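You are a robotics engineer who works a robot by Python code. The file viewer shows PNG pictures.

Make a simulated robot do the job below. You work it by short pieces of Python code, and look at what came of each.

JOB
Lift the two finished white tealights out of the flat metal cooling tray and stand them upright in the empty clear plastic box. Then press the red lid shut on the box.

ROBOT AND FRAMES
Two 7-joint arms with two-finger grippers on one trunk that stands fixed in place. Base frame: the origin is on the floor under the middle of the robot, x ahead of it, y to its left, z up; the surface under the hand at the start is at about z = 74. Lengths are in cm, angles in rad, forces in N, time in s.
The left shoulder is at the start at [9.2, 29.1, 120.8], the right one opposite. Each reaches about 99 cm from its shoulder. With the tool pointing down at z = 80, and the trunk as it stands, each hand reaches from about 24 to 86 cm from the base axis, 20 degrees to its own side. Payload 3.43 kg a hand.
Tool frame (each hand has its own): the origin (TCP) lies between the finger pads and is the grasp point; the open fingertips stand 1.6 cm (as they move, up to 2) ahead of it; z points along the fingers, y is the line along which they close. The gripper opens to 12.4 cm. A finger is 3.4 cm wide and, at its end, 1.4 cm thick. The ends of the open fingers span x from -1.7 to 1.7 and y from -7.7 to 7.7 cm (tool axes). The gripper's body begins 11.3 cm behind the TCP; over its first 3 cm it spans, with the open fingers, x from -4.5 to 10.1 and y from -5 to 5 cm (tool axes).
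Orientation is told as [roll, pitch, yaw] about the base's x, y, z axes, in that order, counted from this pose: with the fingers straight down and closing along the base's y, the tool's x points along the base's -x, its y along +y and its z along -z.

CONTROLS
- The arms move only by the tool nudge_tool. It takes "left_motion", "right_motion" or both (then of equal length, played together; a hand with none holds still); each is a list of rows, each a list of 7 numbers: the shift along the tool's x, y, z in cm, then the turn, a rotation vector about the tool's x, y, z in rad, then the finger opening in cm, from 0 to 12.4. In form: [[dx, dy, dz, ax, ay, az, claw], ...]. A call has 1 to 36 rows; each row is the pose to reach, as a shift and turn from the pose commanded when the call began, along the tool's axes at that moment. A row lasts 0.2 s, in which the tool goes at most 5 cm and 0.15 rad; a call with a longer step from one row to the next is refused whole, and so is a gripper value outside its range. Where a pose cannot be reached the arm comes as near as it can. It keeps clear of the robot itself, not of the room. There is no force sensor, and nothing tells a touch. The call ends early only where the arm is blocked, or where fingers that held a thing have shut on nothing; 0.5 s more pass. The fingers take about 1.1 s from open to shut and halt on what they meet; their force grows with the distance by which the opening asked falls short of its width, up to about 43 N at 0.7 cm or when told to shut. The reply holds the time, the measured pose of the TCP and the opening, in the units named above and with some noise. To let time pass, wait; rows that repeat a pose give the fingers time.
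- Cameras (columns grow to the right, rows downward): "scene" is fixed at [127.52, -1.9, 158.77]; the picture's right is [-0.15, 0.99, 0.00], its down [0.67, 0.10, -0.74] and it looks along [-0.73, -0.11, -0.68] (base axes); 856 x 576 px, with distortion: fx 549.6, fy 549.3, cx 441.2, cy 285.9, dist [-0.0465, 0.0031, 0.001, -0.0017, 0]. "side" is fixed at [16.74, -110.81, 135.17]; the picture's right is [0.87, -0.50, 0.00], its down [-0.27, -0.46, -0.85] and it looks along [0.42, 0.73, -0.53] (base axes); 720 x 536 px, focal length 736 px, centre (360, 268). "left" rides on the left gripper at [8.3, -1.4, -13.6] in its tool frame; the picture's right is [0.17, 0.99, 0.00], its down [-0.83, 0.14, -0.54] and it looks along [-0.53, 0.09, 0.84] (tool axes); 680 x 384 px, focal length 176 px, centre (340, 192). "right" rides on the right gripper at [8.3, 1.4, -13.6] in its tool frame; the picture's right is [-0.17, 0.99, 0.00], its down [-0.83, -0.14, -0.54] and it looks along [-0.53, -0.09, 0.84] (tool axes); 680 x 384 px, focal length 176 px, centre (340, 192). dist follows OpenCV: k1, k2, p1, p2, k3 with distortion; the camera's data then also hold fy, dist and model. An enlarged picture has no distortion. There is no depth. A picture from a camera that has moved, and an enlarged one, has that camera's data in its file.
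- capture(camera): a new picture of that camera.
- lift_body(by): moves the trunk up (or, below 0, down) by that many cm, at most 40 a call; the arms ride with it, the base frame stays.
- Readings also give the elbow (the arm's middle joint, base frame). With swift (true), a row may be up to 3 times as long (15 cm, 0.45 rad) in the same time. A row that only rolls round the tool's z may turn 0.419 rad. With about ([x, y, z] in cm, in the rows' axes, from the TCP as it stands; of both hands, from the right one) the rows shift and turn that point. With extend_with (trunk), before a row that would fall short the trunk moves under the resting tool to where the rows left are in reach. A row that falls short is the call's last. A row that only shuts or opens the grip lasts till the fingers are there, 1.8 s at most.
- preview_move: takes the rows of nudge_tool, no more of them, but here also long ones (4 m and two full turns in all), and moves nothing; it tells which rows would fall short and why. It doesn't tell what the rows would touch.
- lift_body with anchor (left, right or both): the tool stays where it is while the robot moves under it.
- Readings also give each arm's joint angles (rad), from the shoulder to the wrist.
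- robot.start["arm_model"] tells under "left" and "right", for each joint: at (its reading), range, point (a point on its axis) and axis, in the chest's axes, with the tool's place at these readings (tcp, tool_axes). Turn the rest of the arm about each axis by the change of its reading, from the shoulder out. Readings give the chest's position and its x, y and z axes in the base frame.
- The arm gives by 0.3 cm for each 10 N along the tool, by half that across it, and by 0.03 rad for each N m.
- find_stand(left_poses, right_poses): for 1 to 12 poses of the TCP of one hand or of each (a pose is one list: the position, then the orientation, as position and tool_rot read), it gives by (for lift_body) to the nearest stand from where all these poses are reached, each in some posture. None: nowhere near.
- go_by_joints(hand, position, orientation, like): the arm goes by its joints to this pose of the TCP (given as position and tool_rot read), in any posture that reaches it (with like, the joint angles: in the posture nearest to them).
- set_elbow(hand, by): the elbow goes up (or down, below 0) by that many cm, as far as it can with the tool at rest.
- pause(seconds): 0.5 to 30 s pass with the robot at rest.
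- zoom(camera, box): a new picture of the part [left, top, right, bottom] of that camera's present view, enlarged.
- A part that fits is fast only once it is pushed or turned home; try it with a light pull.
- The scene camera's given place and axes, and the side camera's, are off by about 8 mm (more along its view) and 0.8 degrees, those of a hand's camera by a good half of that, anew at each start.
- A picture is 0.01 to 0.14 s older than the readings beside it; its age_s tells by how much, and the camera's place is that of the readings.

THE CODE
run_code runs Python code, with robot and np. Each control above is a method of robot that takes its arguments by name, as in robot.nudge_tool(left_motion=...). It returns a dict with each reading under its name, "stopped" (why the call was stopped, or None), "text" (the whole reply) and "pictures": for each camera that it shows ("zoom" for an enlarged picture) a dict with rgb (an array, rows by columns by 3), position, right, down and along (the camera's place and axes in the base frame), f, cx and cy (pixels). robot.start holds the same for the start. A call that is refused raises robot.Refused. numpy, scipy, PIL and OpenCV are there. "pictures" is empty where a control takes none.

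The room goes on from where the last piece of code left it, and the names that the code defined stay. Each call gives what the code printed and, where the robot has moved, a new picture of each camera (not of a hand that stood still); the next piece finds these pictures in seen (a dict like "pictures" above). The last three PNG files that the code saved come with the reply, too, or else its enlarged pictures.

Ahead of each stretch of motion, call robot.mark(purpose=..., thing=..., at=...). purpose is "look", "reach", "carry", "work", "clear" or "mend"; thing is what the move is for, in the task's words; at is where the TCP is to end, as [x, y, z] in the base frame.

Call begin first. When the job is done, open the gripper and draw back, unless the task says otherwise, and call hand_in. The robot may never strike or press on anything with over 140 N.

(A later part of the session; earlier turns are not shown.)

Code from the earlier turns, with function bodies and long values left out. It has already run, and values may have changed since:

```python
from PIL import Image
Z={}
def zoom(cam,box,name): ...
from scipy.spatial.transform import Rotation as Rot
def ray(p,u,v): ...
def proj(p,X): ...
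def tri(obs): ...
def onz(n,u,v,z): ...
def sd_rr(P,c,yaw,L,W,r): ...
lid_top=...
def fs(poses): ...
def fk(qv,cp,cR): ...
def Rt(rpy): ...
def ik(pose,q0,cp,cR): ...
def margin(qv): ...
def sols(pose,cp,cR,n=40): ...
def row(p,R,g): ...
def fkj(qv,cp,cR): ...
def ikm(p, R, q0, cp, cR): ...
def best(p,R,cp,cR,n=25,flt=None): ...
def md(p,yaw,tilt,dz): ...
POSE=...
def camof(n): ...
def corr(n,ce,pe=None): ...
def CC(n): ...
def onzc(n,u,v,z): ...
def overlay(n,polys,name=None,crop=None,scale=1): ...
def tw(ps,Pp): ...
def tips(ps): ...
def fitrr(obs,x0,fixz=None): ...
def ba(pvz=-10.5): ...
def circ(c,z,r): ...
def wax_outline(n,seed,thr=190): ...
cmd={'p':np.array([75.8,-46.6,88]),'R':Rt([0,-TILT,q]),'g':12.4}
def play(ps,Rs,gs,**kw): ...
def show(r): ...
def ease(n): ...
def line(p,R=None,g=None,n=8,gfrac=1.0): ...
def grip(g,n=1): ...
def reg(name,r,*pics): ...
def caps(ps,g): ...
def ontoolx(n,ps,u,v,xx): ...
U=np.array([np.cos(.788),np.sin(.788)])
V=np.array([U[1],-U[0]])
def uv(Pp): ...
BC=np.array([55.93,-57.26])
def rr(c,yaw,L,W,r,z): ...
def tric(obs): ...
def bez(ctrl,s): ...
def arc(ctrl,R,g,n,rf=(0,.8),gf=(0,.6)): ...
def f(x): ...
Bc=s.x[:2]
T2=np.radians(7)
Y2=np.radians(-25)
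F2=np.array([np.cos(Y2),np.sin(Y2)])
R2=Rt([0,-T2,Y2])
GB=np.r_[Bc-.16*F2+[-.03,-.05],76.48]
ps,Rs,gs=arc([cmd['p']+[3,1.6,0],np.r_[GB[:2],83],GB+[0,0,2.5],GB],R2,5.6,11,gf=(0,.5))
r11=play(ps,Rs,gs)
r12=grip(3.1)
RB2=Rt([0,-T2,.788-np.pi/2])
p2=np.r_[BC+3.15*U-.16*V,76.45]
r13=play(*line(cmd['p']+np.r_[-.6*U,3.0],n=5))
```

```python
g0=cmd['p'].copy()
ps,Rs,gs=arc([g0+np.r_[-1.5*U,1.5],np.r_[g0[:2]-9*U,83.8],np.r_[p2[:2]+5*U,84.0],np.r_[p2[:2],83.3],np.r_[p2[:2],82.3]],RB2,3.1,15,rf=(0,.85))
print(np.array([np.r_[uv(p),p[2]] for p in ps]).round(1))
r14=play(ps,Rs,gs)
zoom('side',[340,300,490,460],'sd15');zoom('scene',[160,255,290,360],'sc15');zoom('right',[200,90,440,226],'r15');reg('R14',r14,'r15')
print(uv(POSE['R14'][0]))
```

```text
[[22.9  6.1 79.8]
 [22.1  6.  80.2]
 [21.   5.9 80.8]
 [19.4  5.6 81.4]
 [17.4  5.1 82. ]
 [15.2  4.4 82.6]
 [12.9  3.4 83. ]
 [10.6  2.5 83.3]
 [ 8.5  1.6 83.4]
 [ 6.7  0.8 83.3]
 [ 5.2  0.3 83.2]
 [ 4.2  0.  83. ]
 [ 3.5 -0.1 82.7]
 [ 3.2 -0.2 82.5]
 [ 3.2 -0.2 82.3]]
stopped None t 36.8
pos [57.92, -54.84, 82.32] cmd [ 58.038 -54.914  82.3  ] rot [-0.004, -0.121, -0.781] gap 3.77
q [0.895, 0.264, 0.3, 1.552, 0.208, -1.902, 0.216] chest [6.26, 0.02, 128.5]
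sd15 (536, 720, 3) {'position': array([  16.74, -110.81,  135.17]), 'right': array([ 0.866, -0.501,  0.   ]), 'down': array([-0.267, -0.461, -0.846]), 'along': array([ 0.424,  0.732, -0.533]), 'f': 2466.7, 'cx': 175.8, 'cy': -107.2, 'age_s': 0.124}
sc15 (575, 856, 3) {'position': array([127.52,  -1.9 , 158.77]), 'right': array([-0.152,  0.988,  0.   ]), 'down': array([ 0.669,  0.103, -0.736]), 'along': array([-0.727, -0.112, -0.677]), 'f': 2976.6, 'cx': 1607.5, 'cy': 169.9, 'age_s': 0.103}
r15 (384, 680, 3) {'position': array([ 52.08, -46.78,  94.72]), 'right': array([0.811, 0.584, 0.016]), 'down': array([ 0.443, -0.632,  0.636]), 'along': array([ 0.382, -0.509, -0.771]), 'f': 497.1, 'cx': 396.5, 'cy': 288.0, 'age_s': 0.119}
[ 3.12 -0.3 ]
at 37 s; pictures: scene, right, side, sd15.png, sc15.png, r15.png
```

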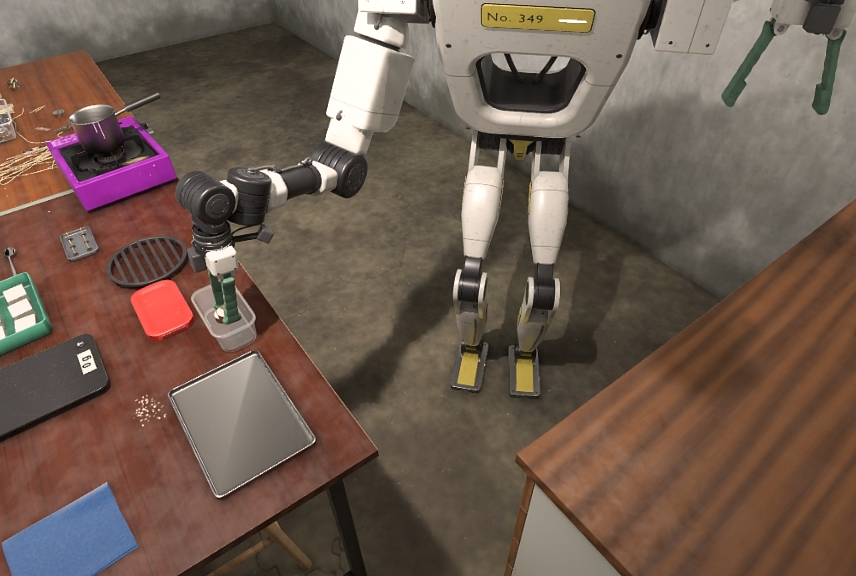

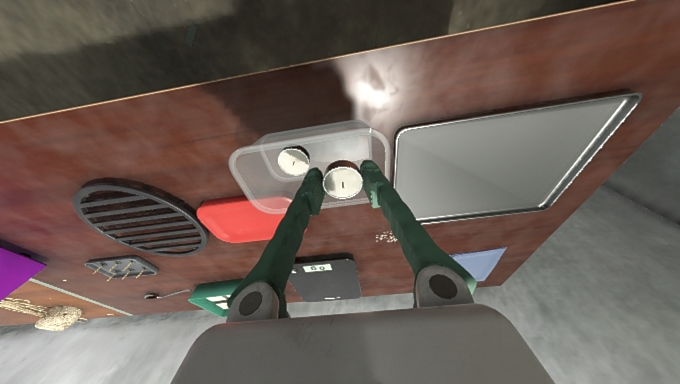

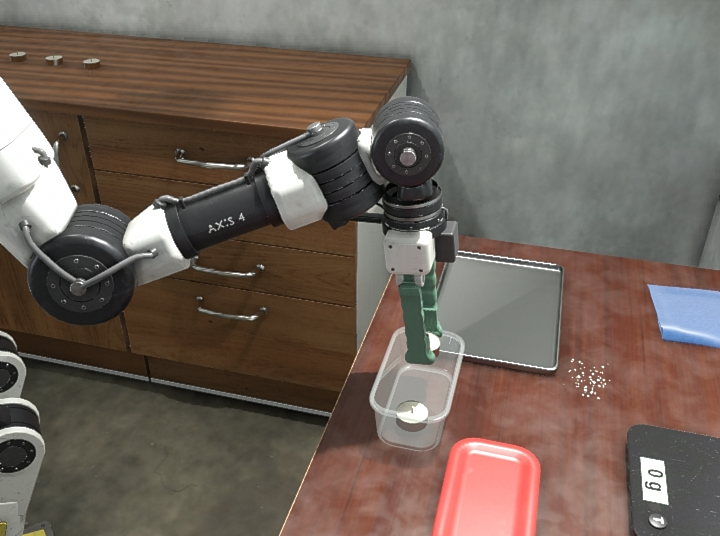

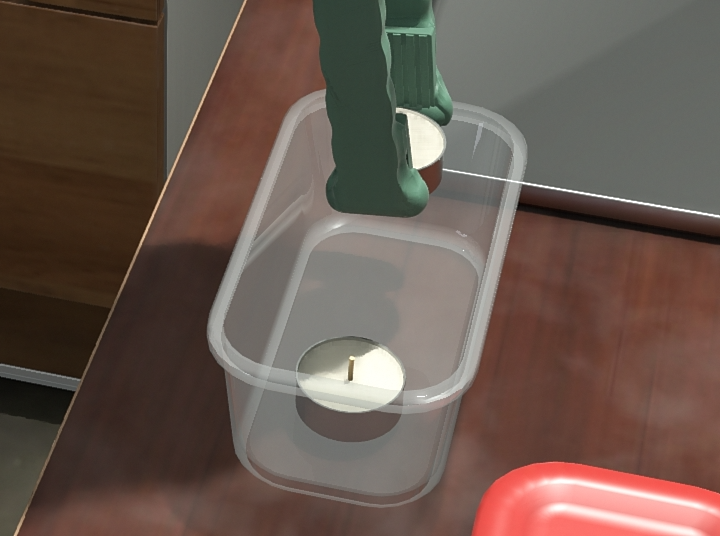

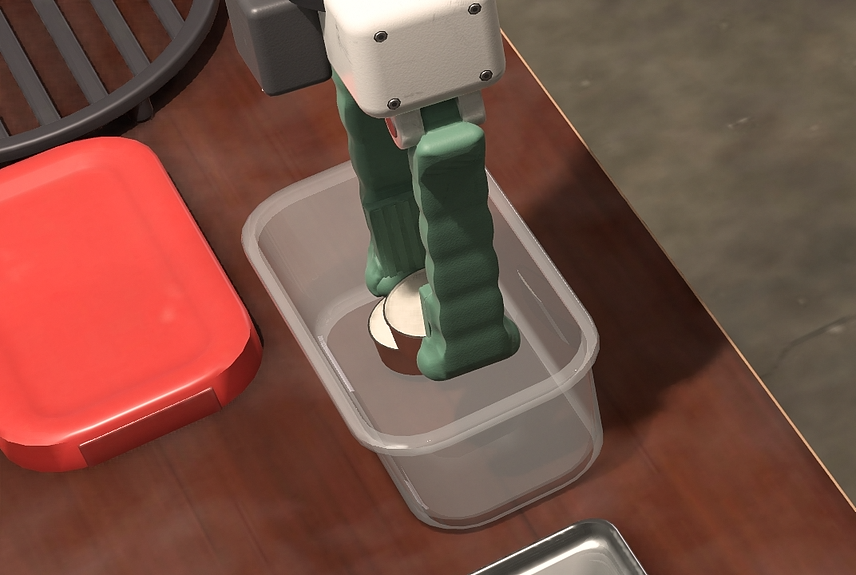

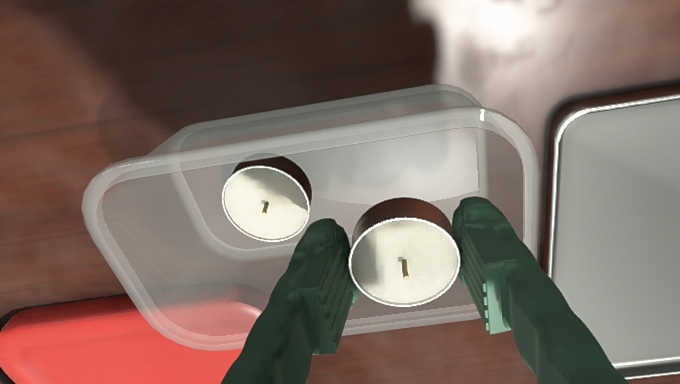

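```python
print('A edge',uv(onzc('r15',310,205,75.95)),'wall',uv(onzc('r15',486,160,74.7)),uv(onzc('r15',524,180,79.85)))
p2=np.r_[BC+3.1*U-.12*V,76.40]
r15=play(*line(p2,n=8))
zoom('side',[360,325,490,460],'sd16');zoom('scene',[180,275,280,357],'sc16');zoom('right',[240,125,420,227],'r16');reg('R15',r15,'r16')
print(uv(POSE['R15'][0]))
```

```text
A edge [-0.8   0.35] wall [7.23 0.12] [ 7.8  -1.48]
stopped None t 38.6
pos [57.91, -54.93, 76.63] cmd [ 58.031 -54.978  76.4  ] rot [0.001, -0.126, -0.781] gap 3.77
q [0.864, 0.223, 0.33, 1.449, 0.209, -1.749, 0.195] chest [6.25, 0.04, 128.5]
sd16 (536, 720, 3) {'position': array([  16.74, -110.81,  135.17]), 'right': array([ 0.866, -0.501,  0.   ]), 'down': array([-0.267, -0.461, -0.846]), 'along': array([ 0.424,  0.732, -0.533]), 'f': 2923.5, 'cx': 101.9, 'cy': -226.3, 'age_s': 0.097}
sc16 (575, 856, 3) {'position': array([127.52,  -1.9 , 158.77]), 'right': array([-0.152,  0.988,  0.   ]), 'down': array([ 0.669,  0.103, -0.736]), 'along': array([-0.727, -0.112, -0.677]), 'f': 3814.8, 'cx': 1903.3, 'cy': 77.3, 'age_s': 0.109}
r16 (384, 680, 3) {'position': array([ 51.99, -46.95,  88.95]), 'right': array([0.81 , 0.585, 0.023]), 'down': array([ 0.438, -0.632,  0.639]), 'along': array([ 0.389, -0.508, -0.769]), 'f': 662.8, 'cx': 377.6, 'cy': 252.2, 'age_s': 0.125}
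[ 3.05 -0.24]
at 39 s; pictures: scene, right, side, sd16.png, sc16.png, r16.png
```

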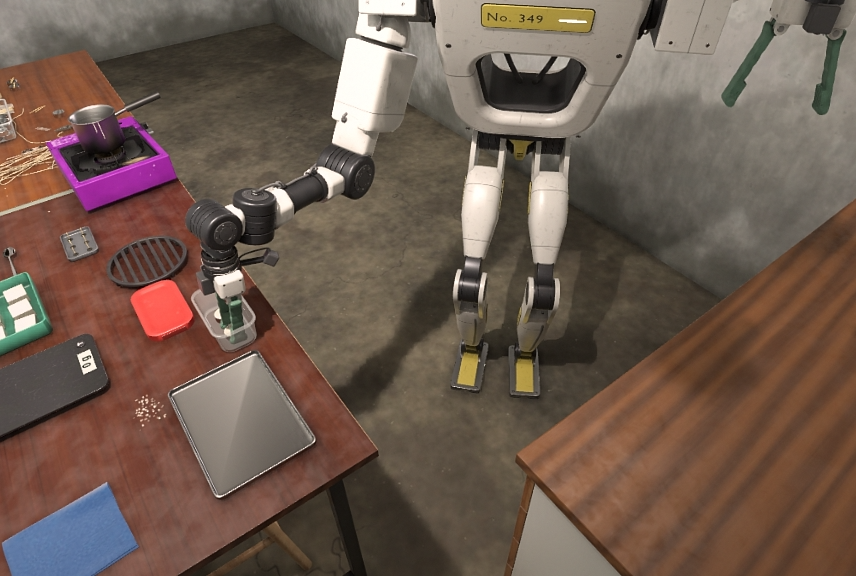

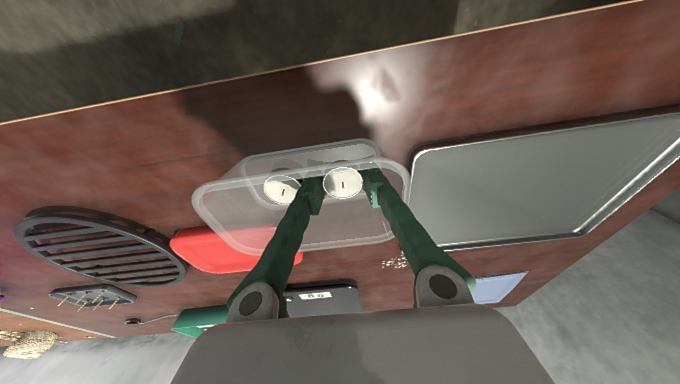

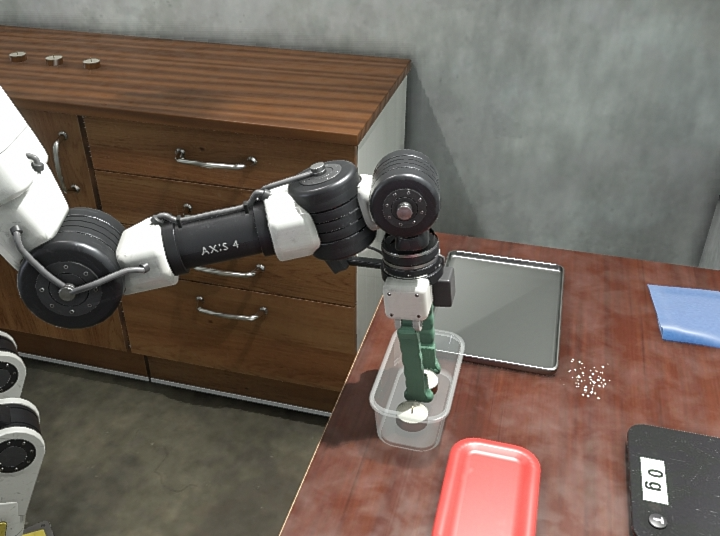

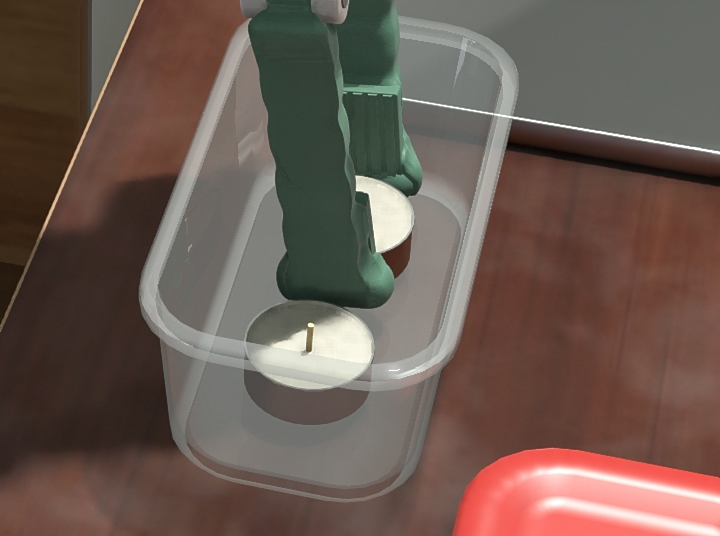

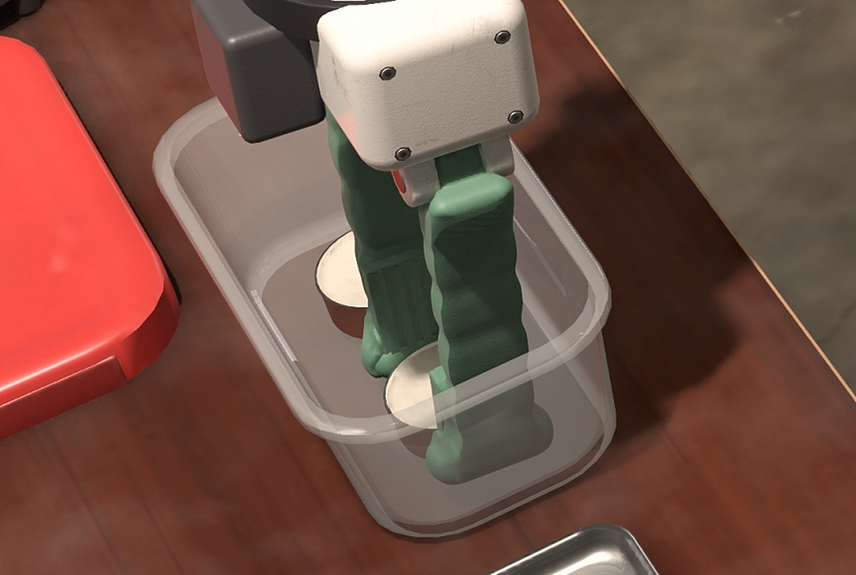

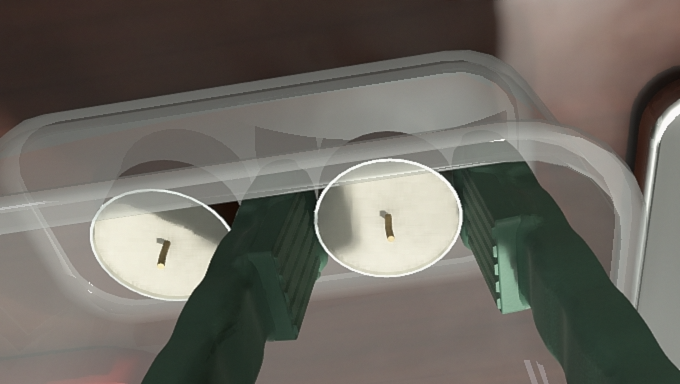

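```python
robot.mark(purpose='clear',thing='second white tealight',at=[float(p2[0]),float(p2[1]),82.8])
p0=cmd['p']+np.r_[.06*U,0]
ps=[p0,p0,p0+[0,0,.05],p0+[0,0,.1]]+[p0+[0,0,.1+(82.8-p0[2]-.1)*a] for a in ease(7)]
r16=play(ps,[RB2]*len(ps),[4.2]*len(ps))
zoom('side',[355,320,480,458],'sd17');zoom('scene',[120,260,270,360],'sc17');zoom('right',[180,110,420,246],'r17');reg('R16',r16,'r17')
x,e=fitrr(lid_top,[55,-72,.78,16,9,2,75.5]);print(x,e,uv(x));LID=x
print('scale corner',uv(onzc('side0' if False else 'sd17',0,0,74)),uv(onz(Z['side0'],630,432,75.5)),uv(onz(Z['side0'],632,530,75.5)),'trivet',uv(onzc('sc_lid',330,95,75.5)))
```

```text
stopped None t 41.4
pos [58.06, -54.77, 82.89] cmd [ 58.074 -54.935  82.8  ] rot [0.001, -0.128, -0.781] gap 4.16
q [0.897, 0.264, 0.3, 1.562, 0.209, -1.908, 0.215] chest [6.27, 0.02, 128.5]
sd17 (536, 720, 3) {'position': array([  16.74, -110.81,  135.17]), 'right': array([ 0.866, -0.501,  0.   ]), 'down': array([-0.267, -0.461, -0.846]), 'along': array([ 0.424,  0.732, -0.533]), 'f': 2859.9, 'cx': 136.7, 'cy': -202.0, 'age_s': 0.122}
sc17 (575, 856, 3) {'position': array([127.52,  -1.9 , 158.77]), 'right': array([-0.152,  0.988,  0.   ]), 'down': array([ 0.669,  0.103, -0.736]), 'along': array([-0.727, -0.112, -0.677]), 'f': 3058.4, 'cx': 1811.6, 'cy': 152.3, 'age_s': 0.101}
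r17 (384, 680, 3) {'position': array([ 51.95, -46.76,  95.19]), 'right': array([0.811, 0.585, 0.024]), 'down': array([ 0.437, -0.632,  0.64 ]), 'along': array([ 0.39 , -0.509, -0.768]), 'f': 497.1, 'cx': 452.9, 'cy': 231.5, 'age_s': 0.117}
[ 53.84  -73.493   0.779  16.726   9.641   2.726  75.606] 0.066 [-12.98   9.97]
scale corner [ 14.17 -16.01] [ 0.3  23.95] [-13.46  23.55] trivet [-22.38   9.77]
at 41 s; pictures: scene, right, side, sd17.png, sc17.png, r17.png
```

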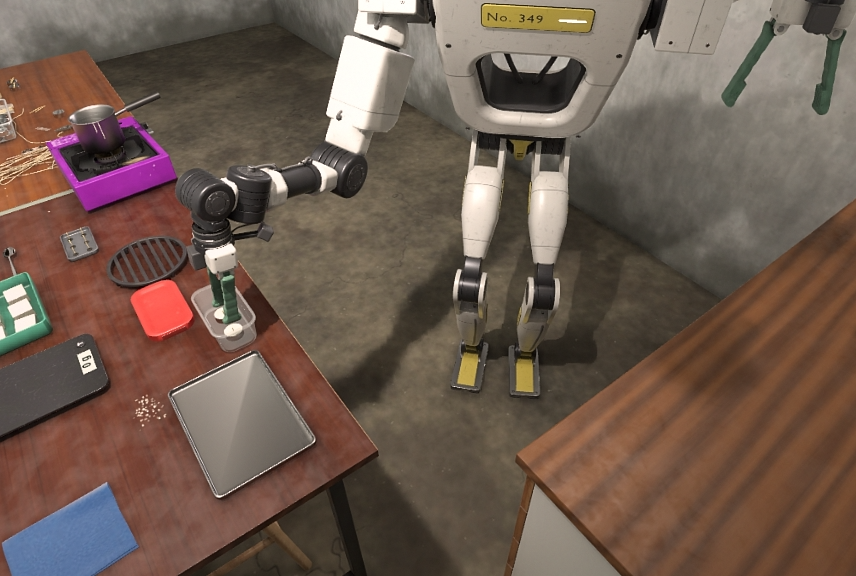

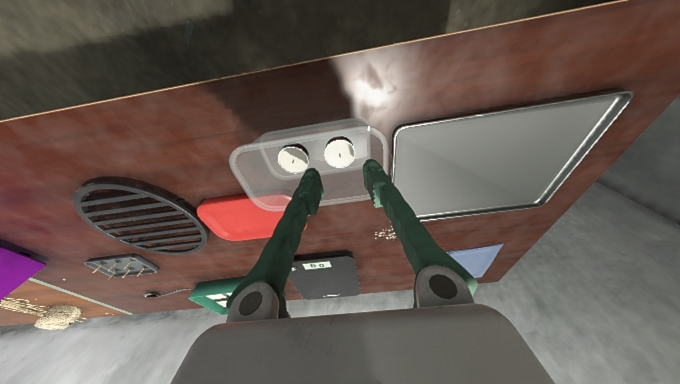

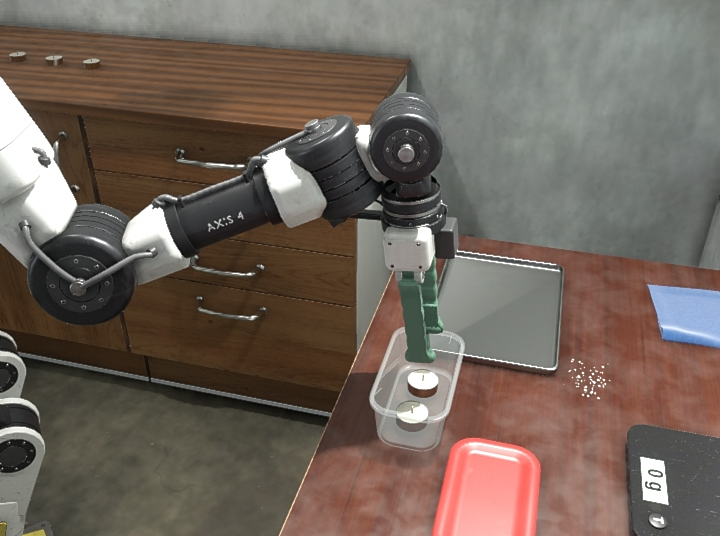

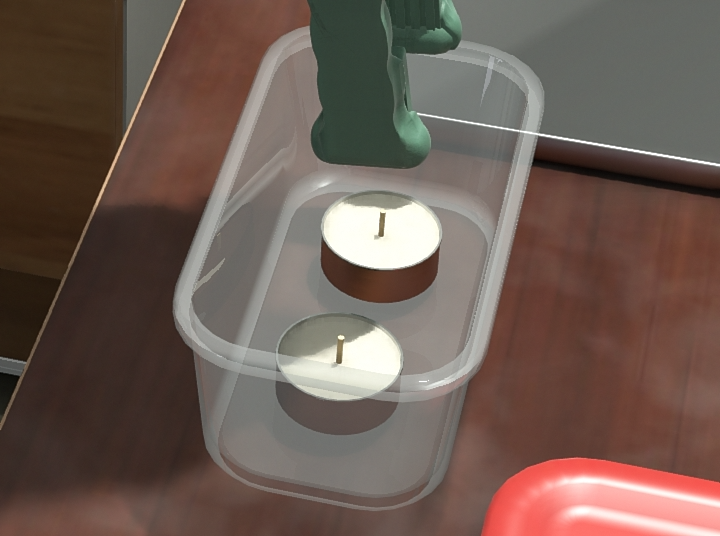

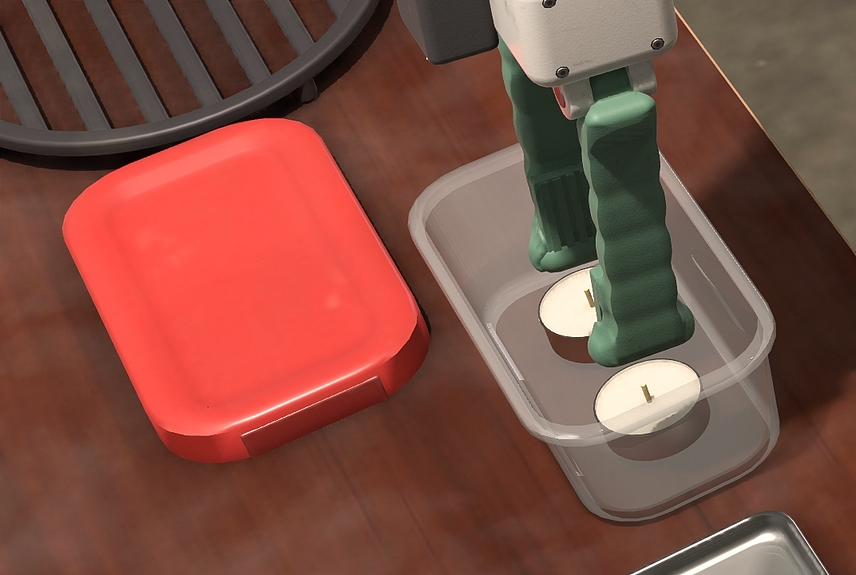

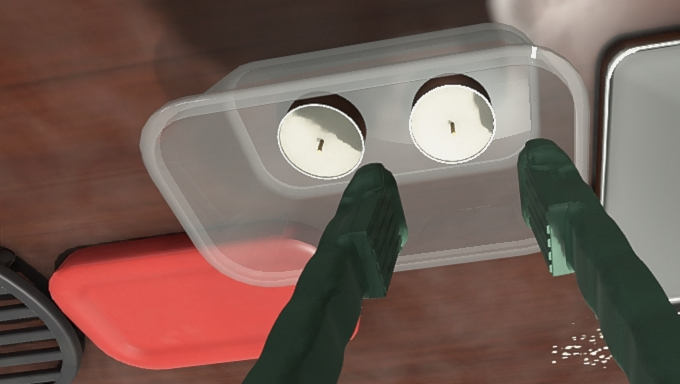

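```python
YL=0.781;RL=Rt([0,0,YL]);GL=np.r_[LID[:2],76.05]
n=19;t=np.arange(1,n+1)/n
g0=cmd['p'].copy()
sh=np.clip(t/.72,0,1);sh=sh*sh*(3-2*sh)
sv=np.clip((t-.56)/.44,0,1);sv=sv*sv*(3-2*sv)
ps=[np.r_[g0[:2]+(GL[:2]-g0[:2])*a,g0[2]+.3*np.sin(np.pi*min(tt/.56,1))+(GL[2]-g0[2])*b] for a,b,tt in zip(sh,sv,t)]
a=np.clip(t/.72,0,1);a=.55*a+.45*a*a*(3-2*a)
y0=.788-np.pi/2
tv=Rot.from_matrix(RB2@Rt([0,0,y0]).T).as_rotvec()
Rs=[Rot.from_rotvec(tv*(1-np.clip((tt-.2)/.6,0,1))).as_matrix()@Rt([0,0,y0+(YL-y0)*k]) for k,tt in zip(a,t)]
gs=[4.2+(11.8-4.2)*min(1,max(0,(tt-.2)/.5)) for tt in t]
print(np.array([np.r_[uv(p),p[2],g] for p,g in zip(ps,gs)]).round(1))
print(max(Rot.from_matrix(a_.T@b_).magnitude() for a_,b_ in zip([cmd['R']]+Rs[:-1],Rs)))
pv_=robot.preview_move(right_motion=[[float(v) for v in row(p,R,g)] for p,R,g in zip(ps,Rs,gs)])['text'];print(pv_)
if pv_.startswith('every'):
    robot.mark(purpose='reach',thing='red lid',at=GL.tolist())
    r17=play(ps,Rs,gs)
    zoom('side',[400,410,570,536],'sd18');zoom('scene',[110,260,220,350],'sc18');zoom('right',[130,40,540,272],'r18');reg('R17',r17,'r18')
```

```text
[[  2.9   0.   82.9   4.2]
 [  2.2   0.5  83.    4.2]
 [  1.2   1.1  83.    4.2]
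 [ -0.2   2.   83.1   4.4]
 [ -1.7   2.9  83.1   5.2]
 [ -3.4   4.   83.1   6. ]
 [ -5.2   5.1  83.1   6.8]
 [ -6.9   6.2  83.    7.6]
 [ -8.6   7.2  82.9   8.4]
 [-10.1   8.2  82.9   9.2]
 [-11.4   9.   82.8  10. ]
 [-12.3   9.6  82.3  10.8]
 [-12.9   9.9  81.5  11.6]
 [-13.   10.   80.4  11.8]
 [-13.   10.   79.2  11.8]
 [-13.   10.   78.   11.8]
 [-13.   10.   77.   11.8]
 [-13.   10.   76.3  11.8]
 [-13.   10.   76.   11.8]]
0.14011462610435274
every row is in reach
stopped None t 45.4
pos [54.0, -73.4, 76.2] cmd [ 53.84  -73.493  76.05 ] rot [-0.001, 0.0, 0.781] gap 11.83
q [1.084, 0.52, 0.689, 0.867, -0.468, -1.63, -1.15] chest [6.27, 0.02, 128.5]
sd18 (536, 720, 3) {'position': array([  16.74, -110.81,  135.17]), 'right': array([ 0.866, -0.501,  0.   ]), 'down': array([-0.267, -0.461, -0.846]), 'along': array([ 0.424,  0.732, -0.533]), 'f': 3118.5, 'cx': -169.4, 'cy': -599.1, 'age_s': 0.118}
sc18 (575, 856, 3) {'position': array([127.52,  -1.9 , 158.77]), 'right': array([-0.152,  0.988,  0.   ]), 'down': array([ 0.669,  0.103, -0.736]), 'along': array([-0.727, -0.112, -0.677]), 'f': 3456.9, 'cx': 2184.0, 'cy': 166.5, 'age_s': 0.097}
r18 (384, 680, 3) {'position': array([ 46.95, -78.34,  89.51]), 'right': array([-0.576,  0.817,  0.   ]), 'down': array([0.688, 0.485, 0.539]), 'along': array([ 0.441,  0.311, -0.842]), 'f': 291.4, 'cx': 348.3, 'cy': 251.6, 'age_s': 0.113}
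at 45 s; pictures: scene, right, side, sd18.png, sc18.png, r18.png
```

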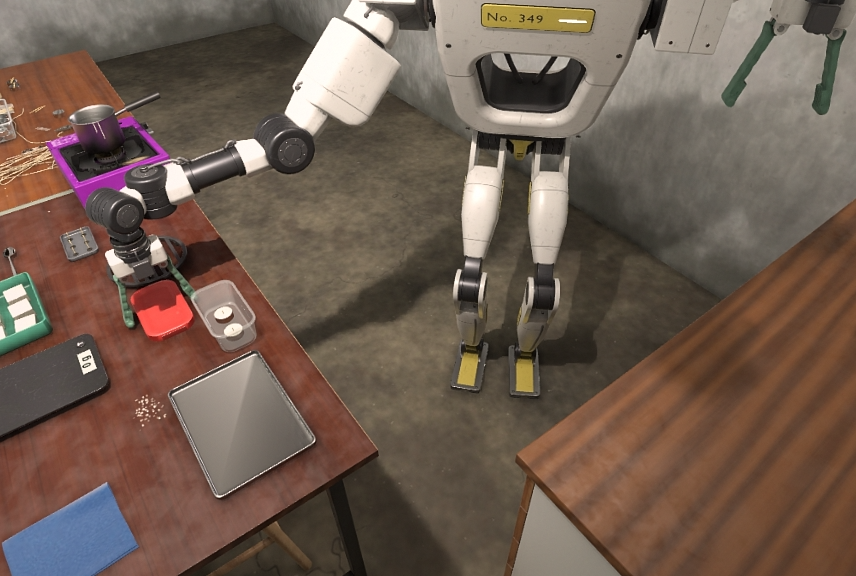

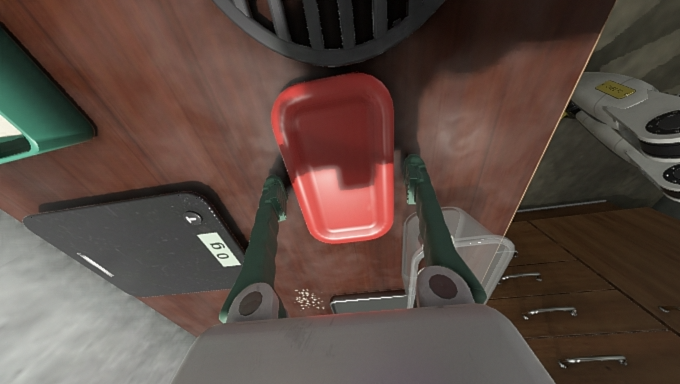

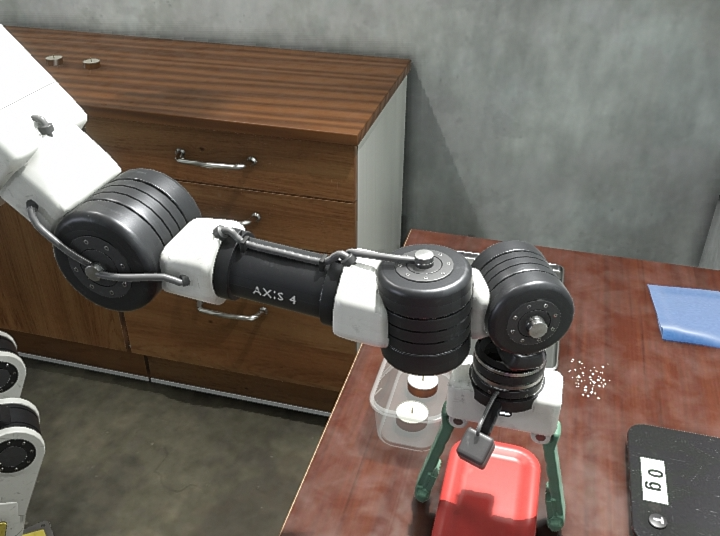

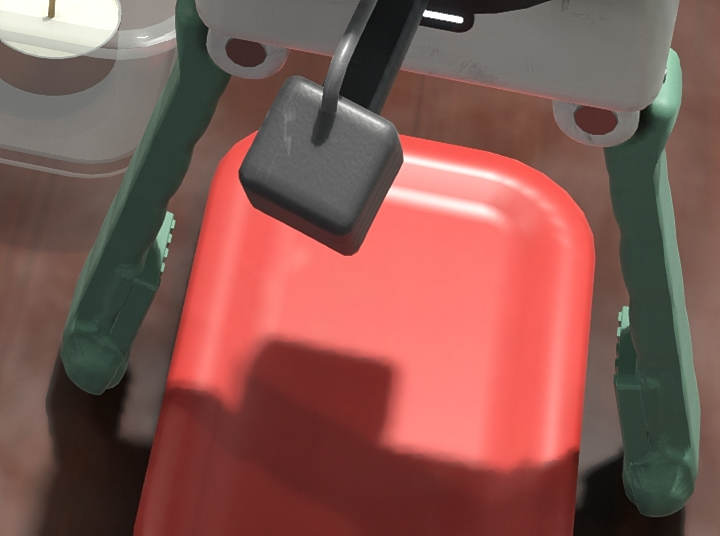

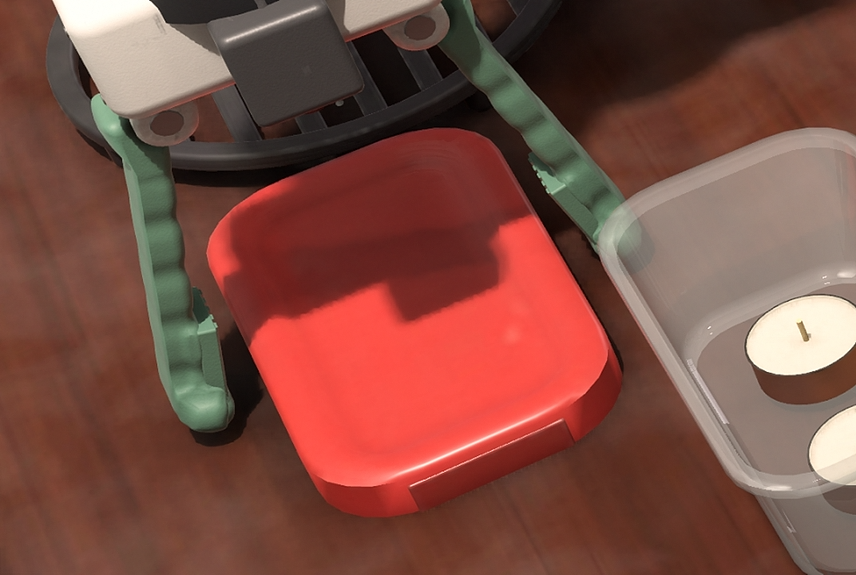

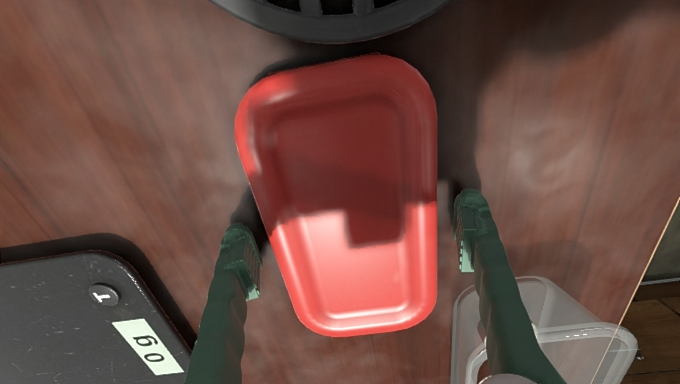

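```python
g0=cmd['p']+[-.05,-.03,-.12]
r18=play([g0]*4,[RL]*4,[10.4,8.9,8.9,8.9])
zoom('side',[400,410,570,536],'sd19');zoom('scene',[110,260,220,350],'sc19');zoom('right',[160,60,510,258],'r19');reg('R18',r18,'r19')
```

```text
stopped None t 46.7
pos [53.76, -73.48, 76.0] cmd [ 53.79  -73.523  75.93 ] rot [-0.003, 0.0, 0.781] gap 9.76
q [1.08, 0.52, 0.693, 0.869, -0.469, -1.63, -1.15] chest [6.27, 0.02, 128.5]
sd19 (536, 720, 3) {'position': array([  16.74, -110.81,  135.17]), 'right': array([ 0.866, -0.501,  0.   ]), 'down': array([-0.267, -0.461, -0.846]), 'along': array([ 0.424,  0.732, -0.533]), 'f': 3118.5, 'cx': -169.4, 'cy': -599.1, 'age_s': 0.122}
sc19 (575, 856, 3) {'position': array([127.52,  -1.9 , 158.77]), 'right': array([-0.152,  0.988,  0.   ]), 'down': array([ 0.669,  0.103, -0.736]), 'along': array([-0.727, -0.112, -0.677]), 'f': 3456.9, 'cx': 2184.0, 'cy': 166.5, 'age_s': 0.101}
r19 (384, 680, 3) {'position': array([ 46.88, -78.36,  89.51]), 'right': array([-0.576,  0.818, -0.001]), 'down': array([0.688, 0.485, 0.539]), 'along': array([ 0.442,  0.31 , -0.842]), 'f': 341.5, 'cx': 349.7, 'cy': 256.0, 'age_s': 0.117}
at 47 s; pictures: scene, right, side, sd19.png, sc19.png, r19.png
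```

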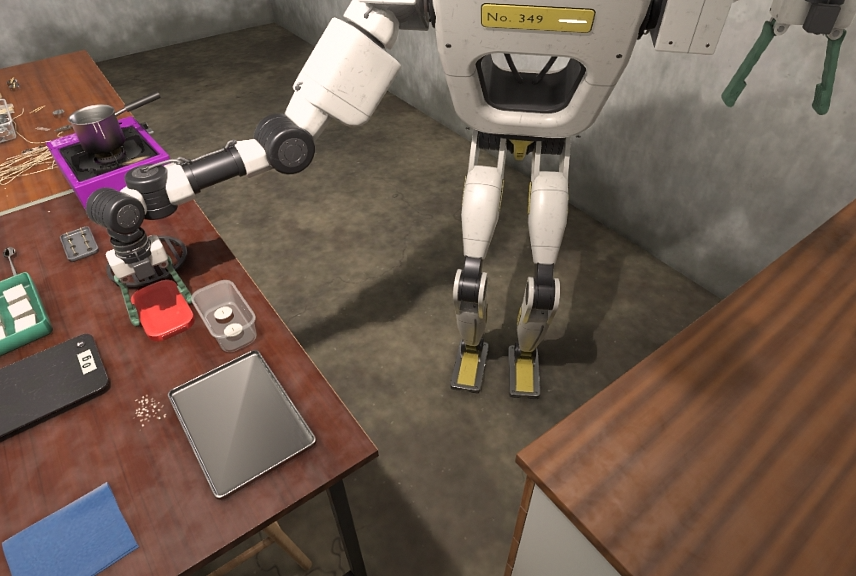

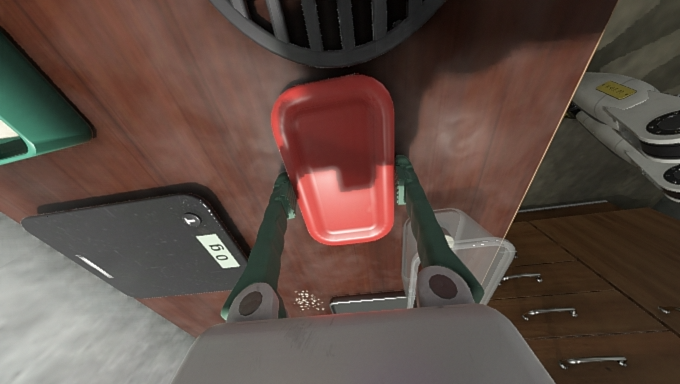

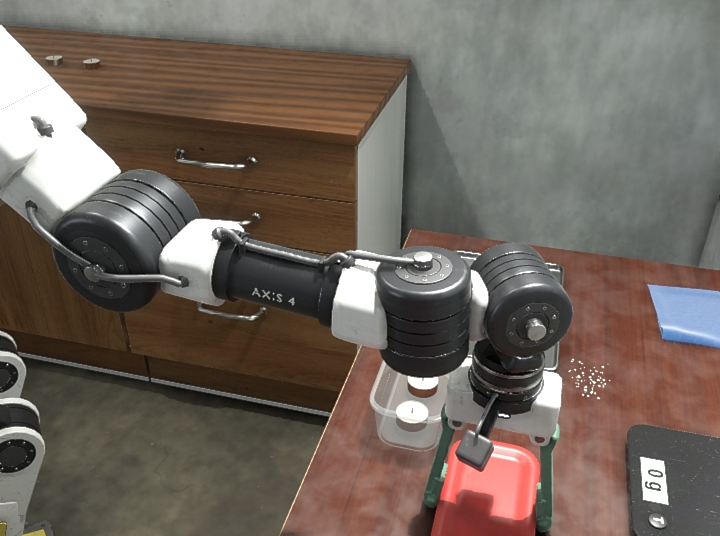

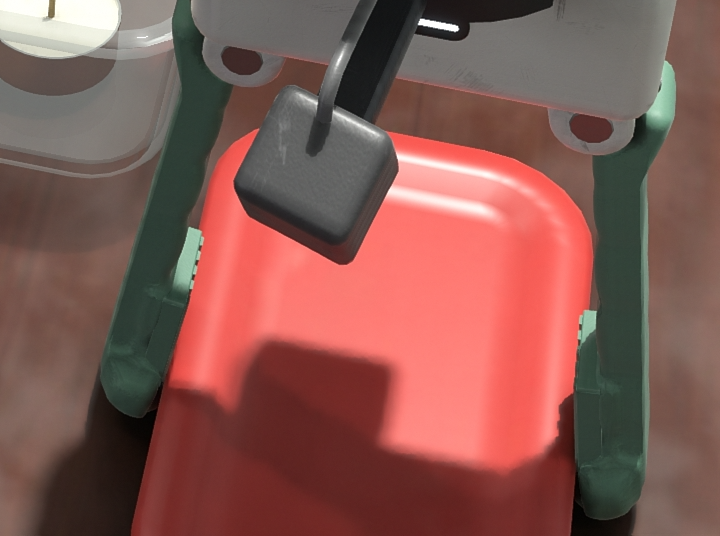

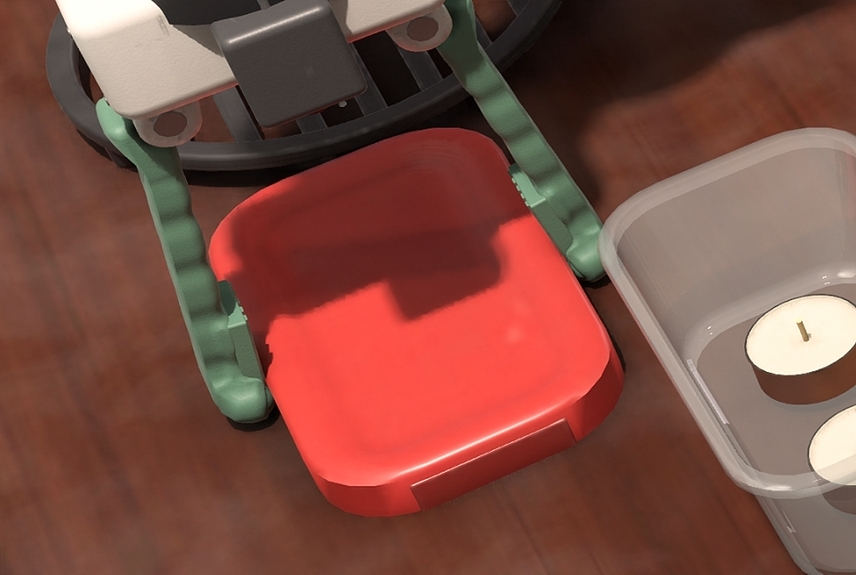

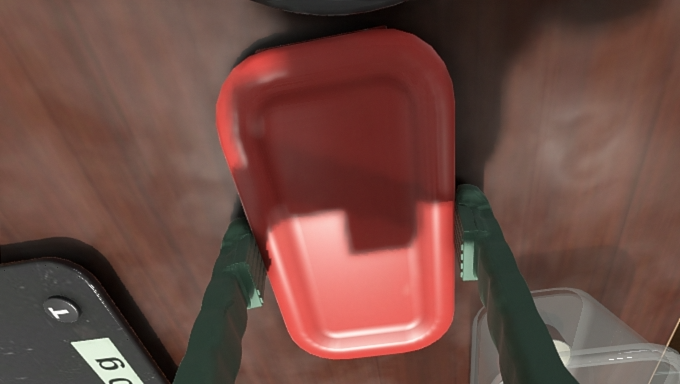

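```python
robot.mark(purpose='carry',thing='red lid',at=[56.0,-57.2,81.2])
r19=robot.lift_body(by=7.3);cmd['p']=cmd['p']+[0,0,7.3];show(r19)
zoom('side',[400,350,600,510],'sd20');zoom('scene',[90,235,270,360],'sc20');zoom('right',[160,60,510,258],'r20');reg('R19',r19,'r20')
print(robot.preview_move(right_motion=[row([56,-57.2,83.2],Rt([0,0,.788]),8.9),row([56,-57.2,80],Rt([0,0,.788]),8.9),row([56,-57.2,86],Rt([0,0,.788]),8.9)])['text'])
```

```text
stopped None t 48.2
pos [53.7, -73.36, 83.08] cmd [ 53.79  -73.523  83.23 ] rot [0.0, 0.003, 0.779] gap 9.76
q [1.045, 0.599, 0.579, 0.663, -0.641, -1.511, -0.946] chest [4.22, 0.07, 136.09]
sd20 (536, 720, 3) {'position': array([  16.74, -110.81,  135.17]), 'right': array([ 0.866, -0.501,  0.   ]), 'down': array([-0.267, -0.461, -0.846]), 'along': array([ 0.424,  0.732, -0.533]), 'f': 2466.7, 'cx': -109.0, 'cy': -274.7, 'age_s': 0.12}
sc20 (575, 856, 3) {'position': array([127.52,  -1.9 , 158.77]), 'right': array([-0.152,  0.988,  0.   ]), 'down': array([ 0.669,  0.103, -0.736]), 'along': array([-0.727, -0.112, -0.677]), 'f': 2483.2, 'cx': 1622.3, 'cy': 235.1, 'age_s': 0.099}
r20 (384, 680, 3) {'position': array([ 46.87, -78.32,  96.72]), 'right': array([-0.576,  0.818,  0.001]), 'down': array([0.69 , 0.485, 0.537]), 'along': array([ 0.439,  0.309, -0.844]), 'f': 341.5, 'cx': 349.7, 'cy': 256.0, 'age_s': 0.115}
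every row is in reach
at 48 s; pictures: scene, right, left, side, sd20.png, sc20.png, r20.png
```

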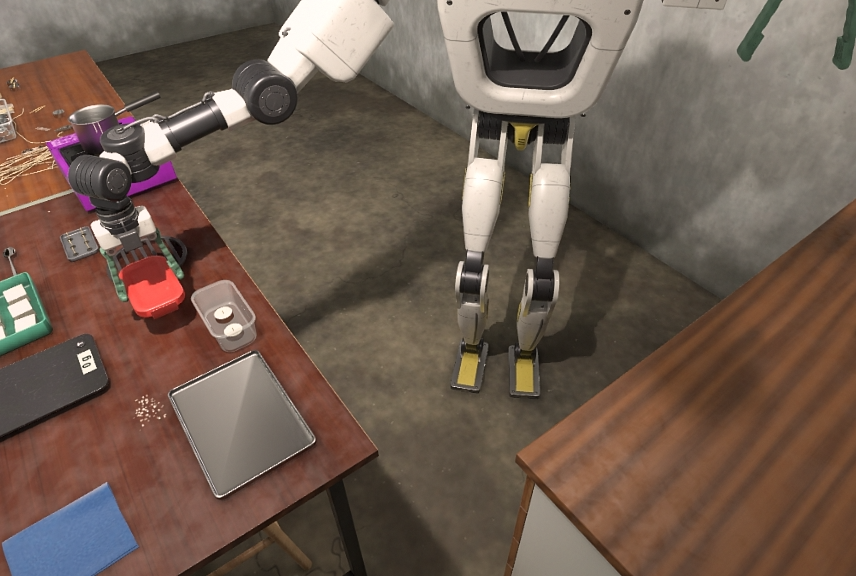

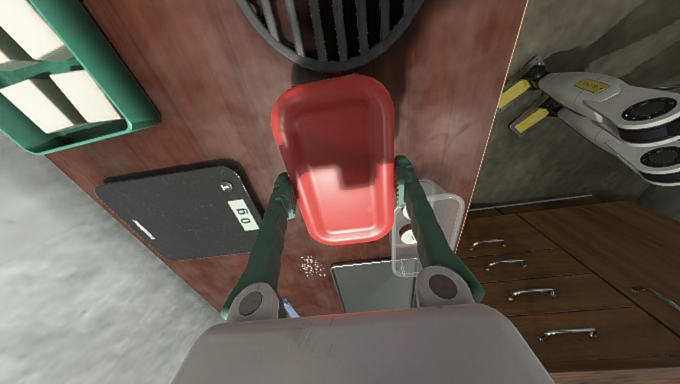

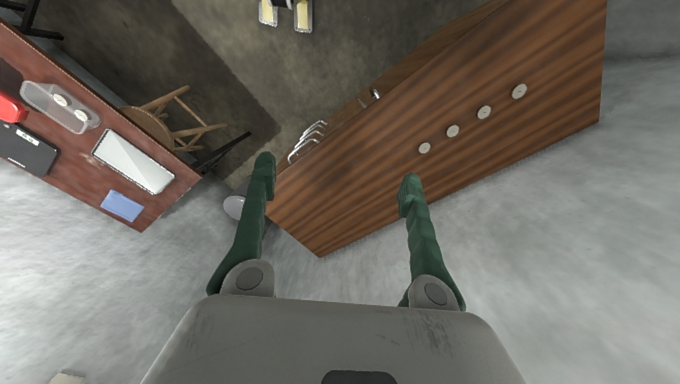

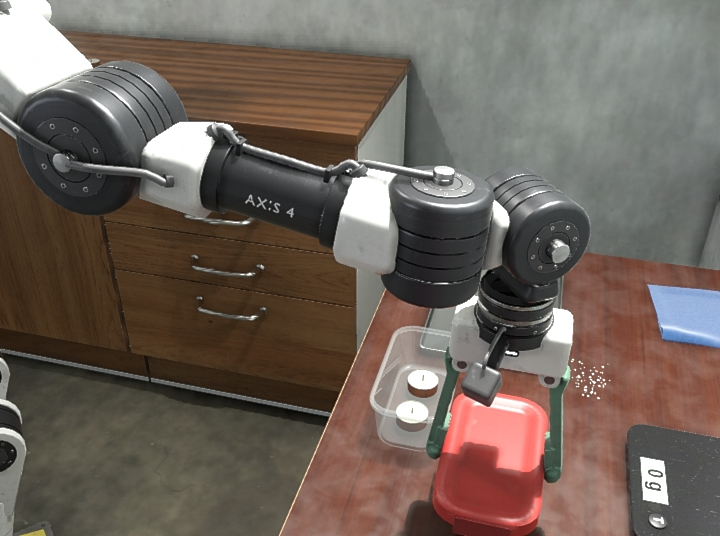

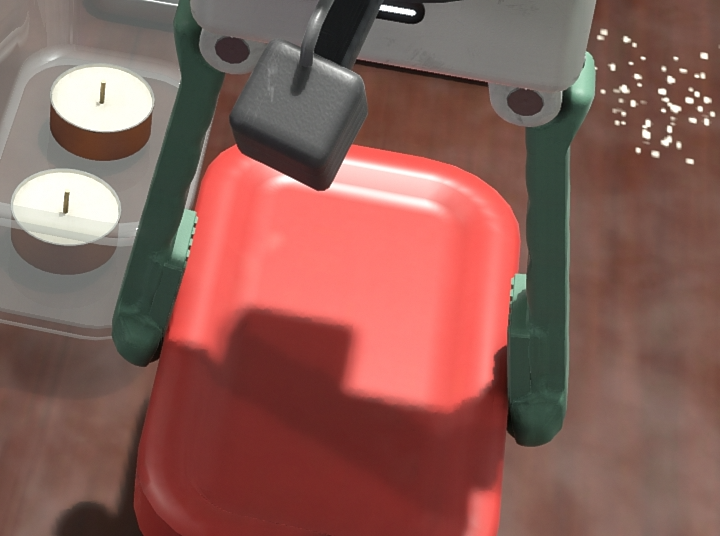

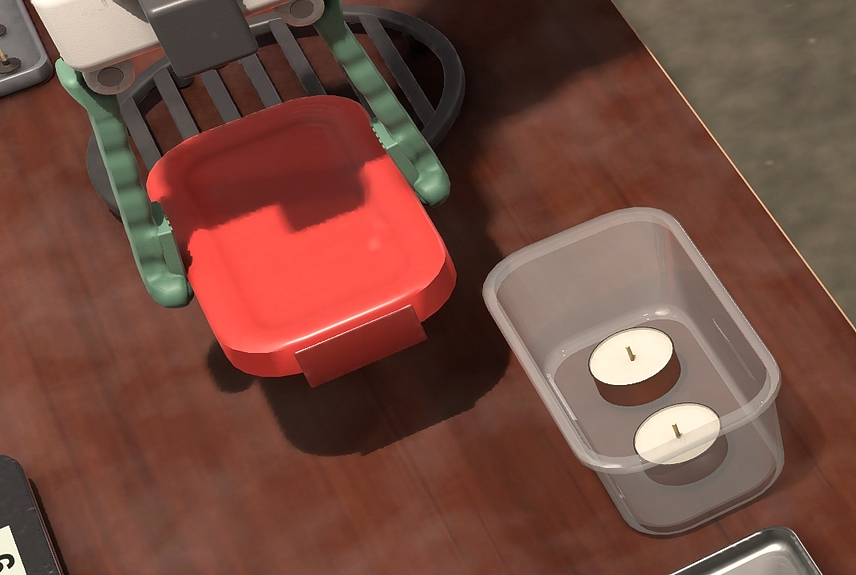

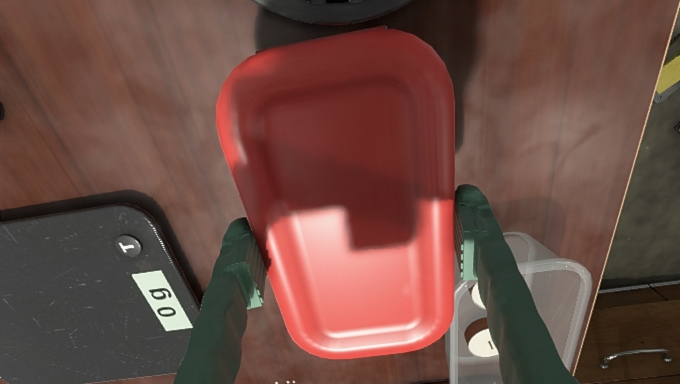

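```python
zoom('side',[415,380,575,536],'sd21');zoom('scene',[180,272,280,357],'sc21');zoom('scene',[100,245,205,325],'sc22')
lid2={'r20':[(217,120),(228,76),(250,57),(405,33),(437,53),(454,92),(455,160),(454,300),(446,334),(415,352),(335,359),(305,353),(286,326),(274,290),(234,180)]}
for z in (82.3,82.6):
    print(z,fitrr(lid2,[53.7,-73.4,.78,16.7,9.6,2.7,z],fixz=z))
print(POSE['R19'][0])
```

```text
sd21 (536, 720, 3) {'position': array([  16.74, -110.81,  135.17]), 'right': array([ 0.866, -0.501,  0.   ]), 'down': array([-0.267, -0.461, -0.846]), 'along': array([ 0.424,  0.732, -0.533]), 'f': 2529.9, 'cx': -103.8, 'cy': -384.8, 'age_s': 0.12}
sc21 (575, 856, 3) {'position': array([127.52,  -1.9 , 158.77]), 'right': array([-0.152,  0.988,  0.   ]), 'down': array([ 0.669,  0.103, -0.736]), 'along': array([-0.727, -0.112, -0.677]), 'f': 3681.4, 'cx': 1851.7, 'cy': 94.7, 'age_s': 0.099}
sc22 (575, 856, 3) {'position': array([127.52,  -1.9 , 158.77]), 'right': array([-0.152,  0.988,  0.   ]), 'down': array([ 0.669,  0.103, -0.736]), 'along': array([-0.727, -0.112, -0.677]), 'f': 3883.1, 'cx': 2492.0, 'cy': 295.5, 'age_s': 0.099}
82.3 (array([ 54.006, -73.176,   0.778,  17.431,  10.014,   2.807,  82.3  ]), np.float64(0.042))
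82.6 (array([ 53.87 , -73.283,   0.778,  17.086,   9.816,   2.752,  82.6  ]), np.float64(0.041))
[ 53.7  -73.36  83.08]
at 48 s; pictures: sd21.png, sc21.png, sc22.png
```

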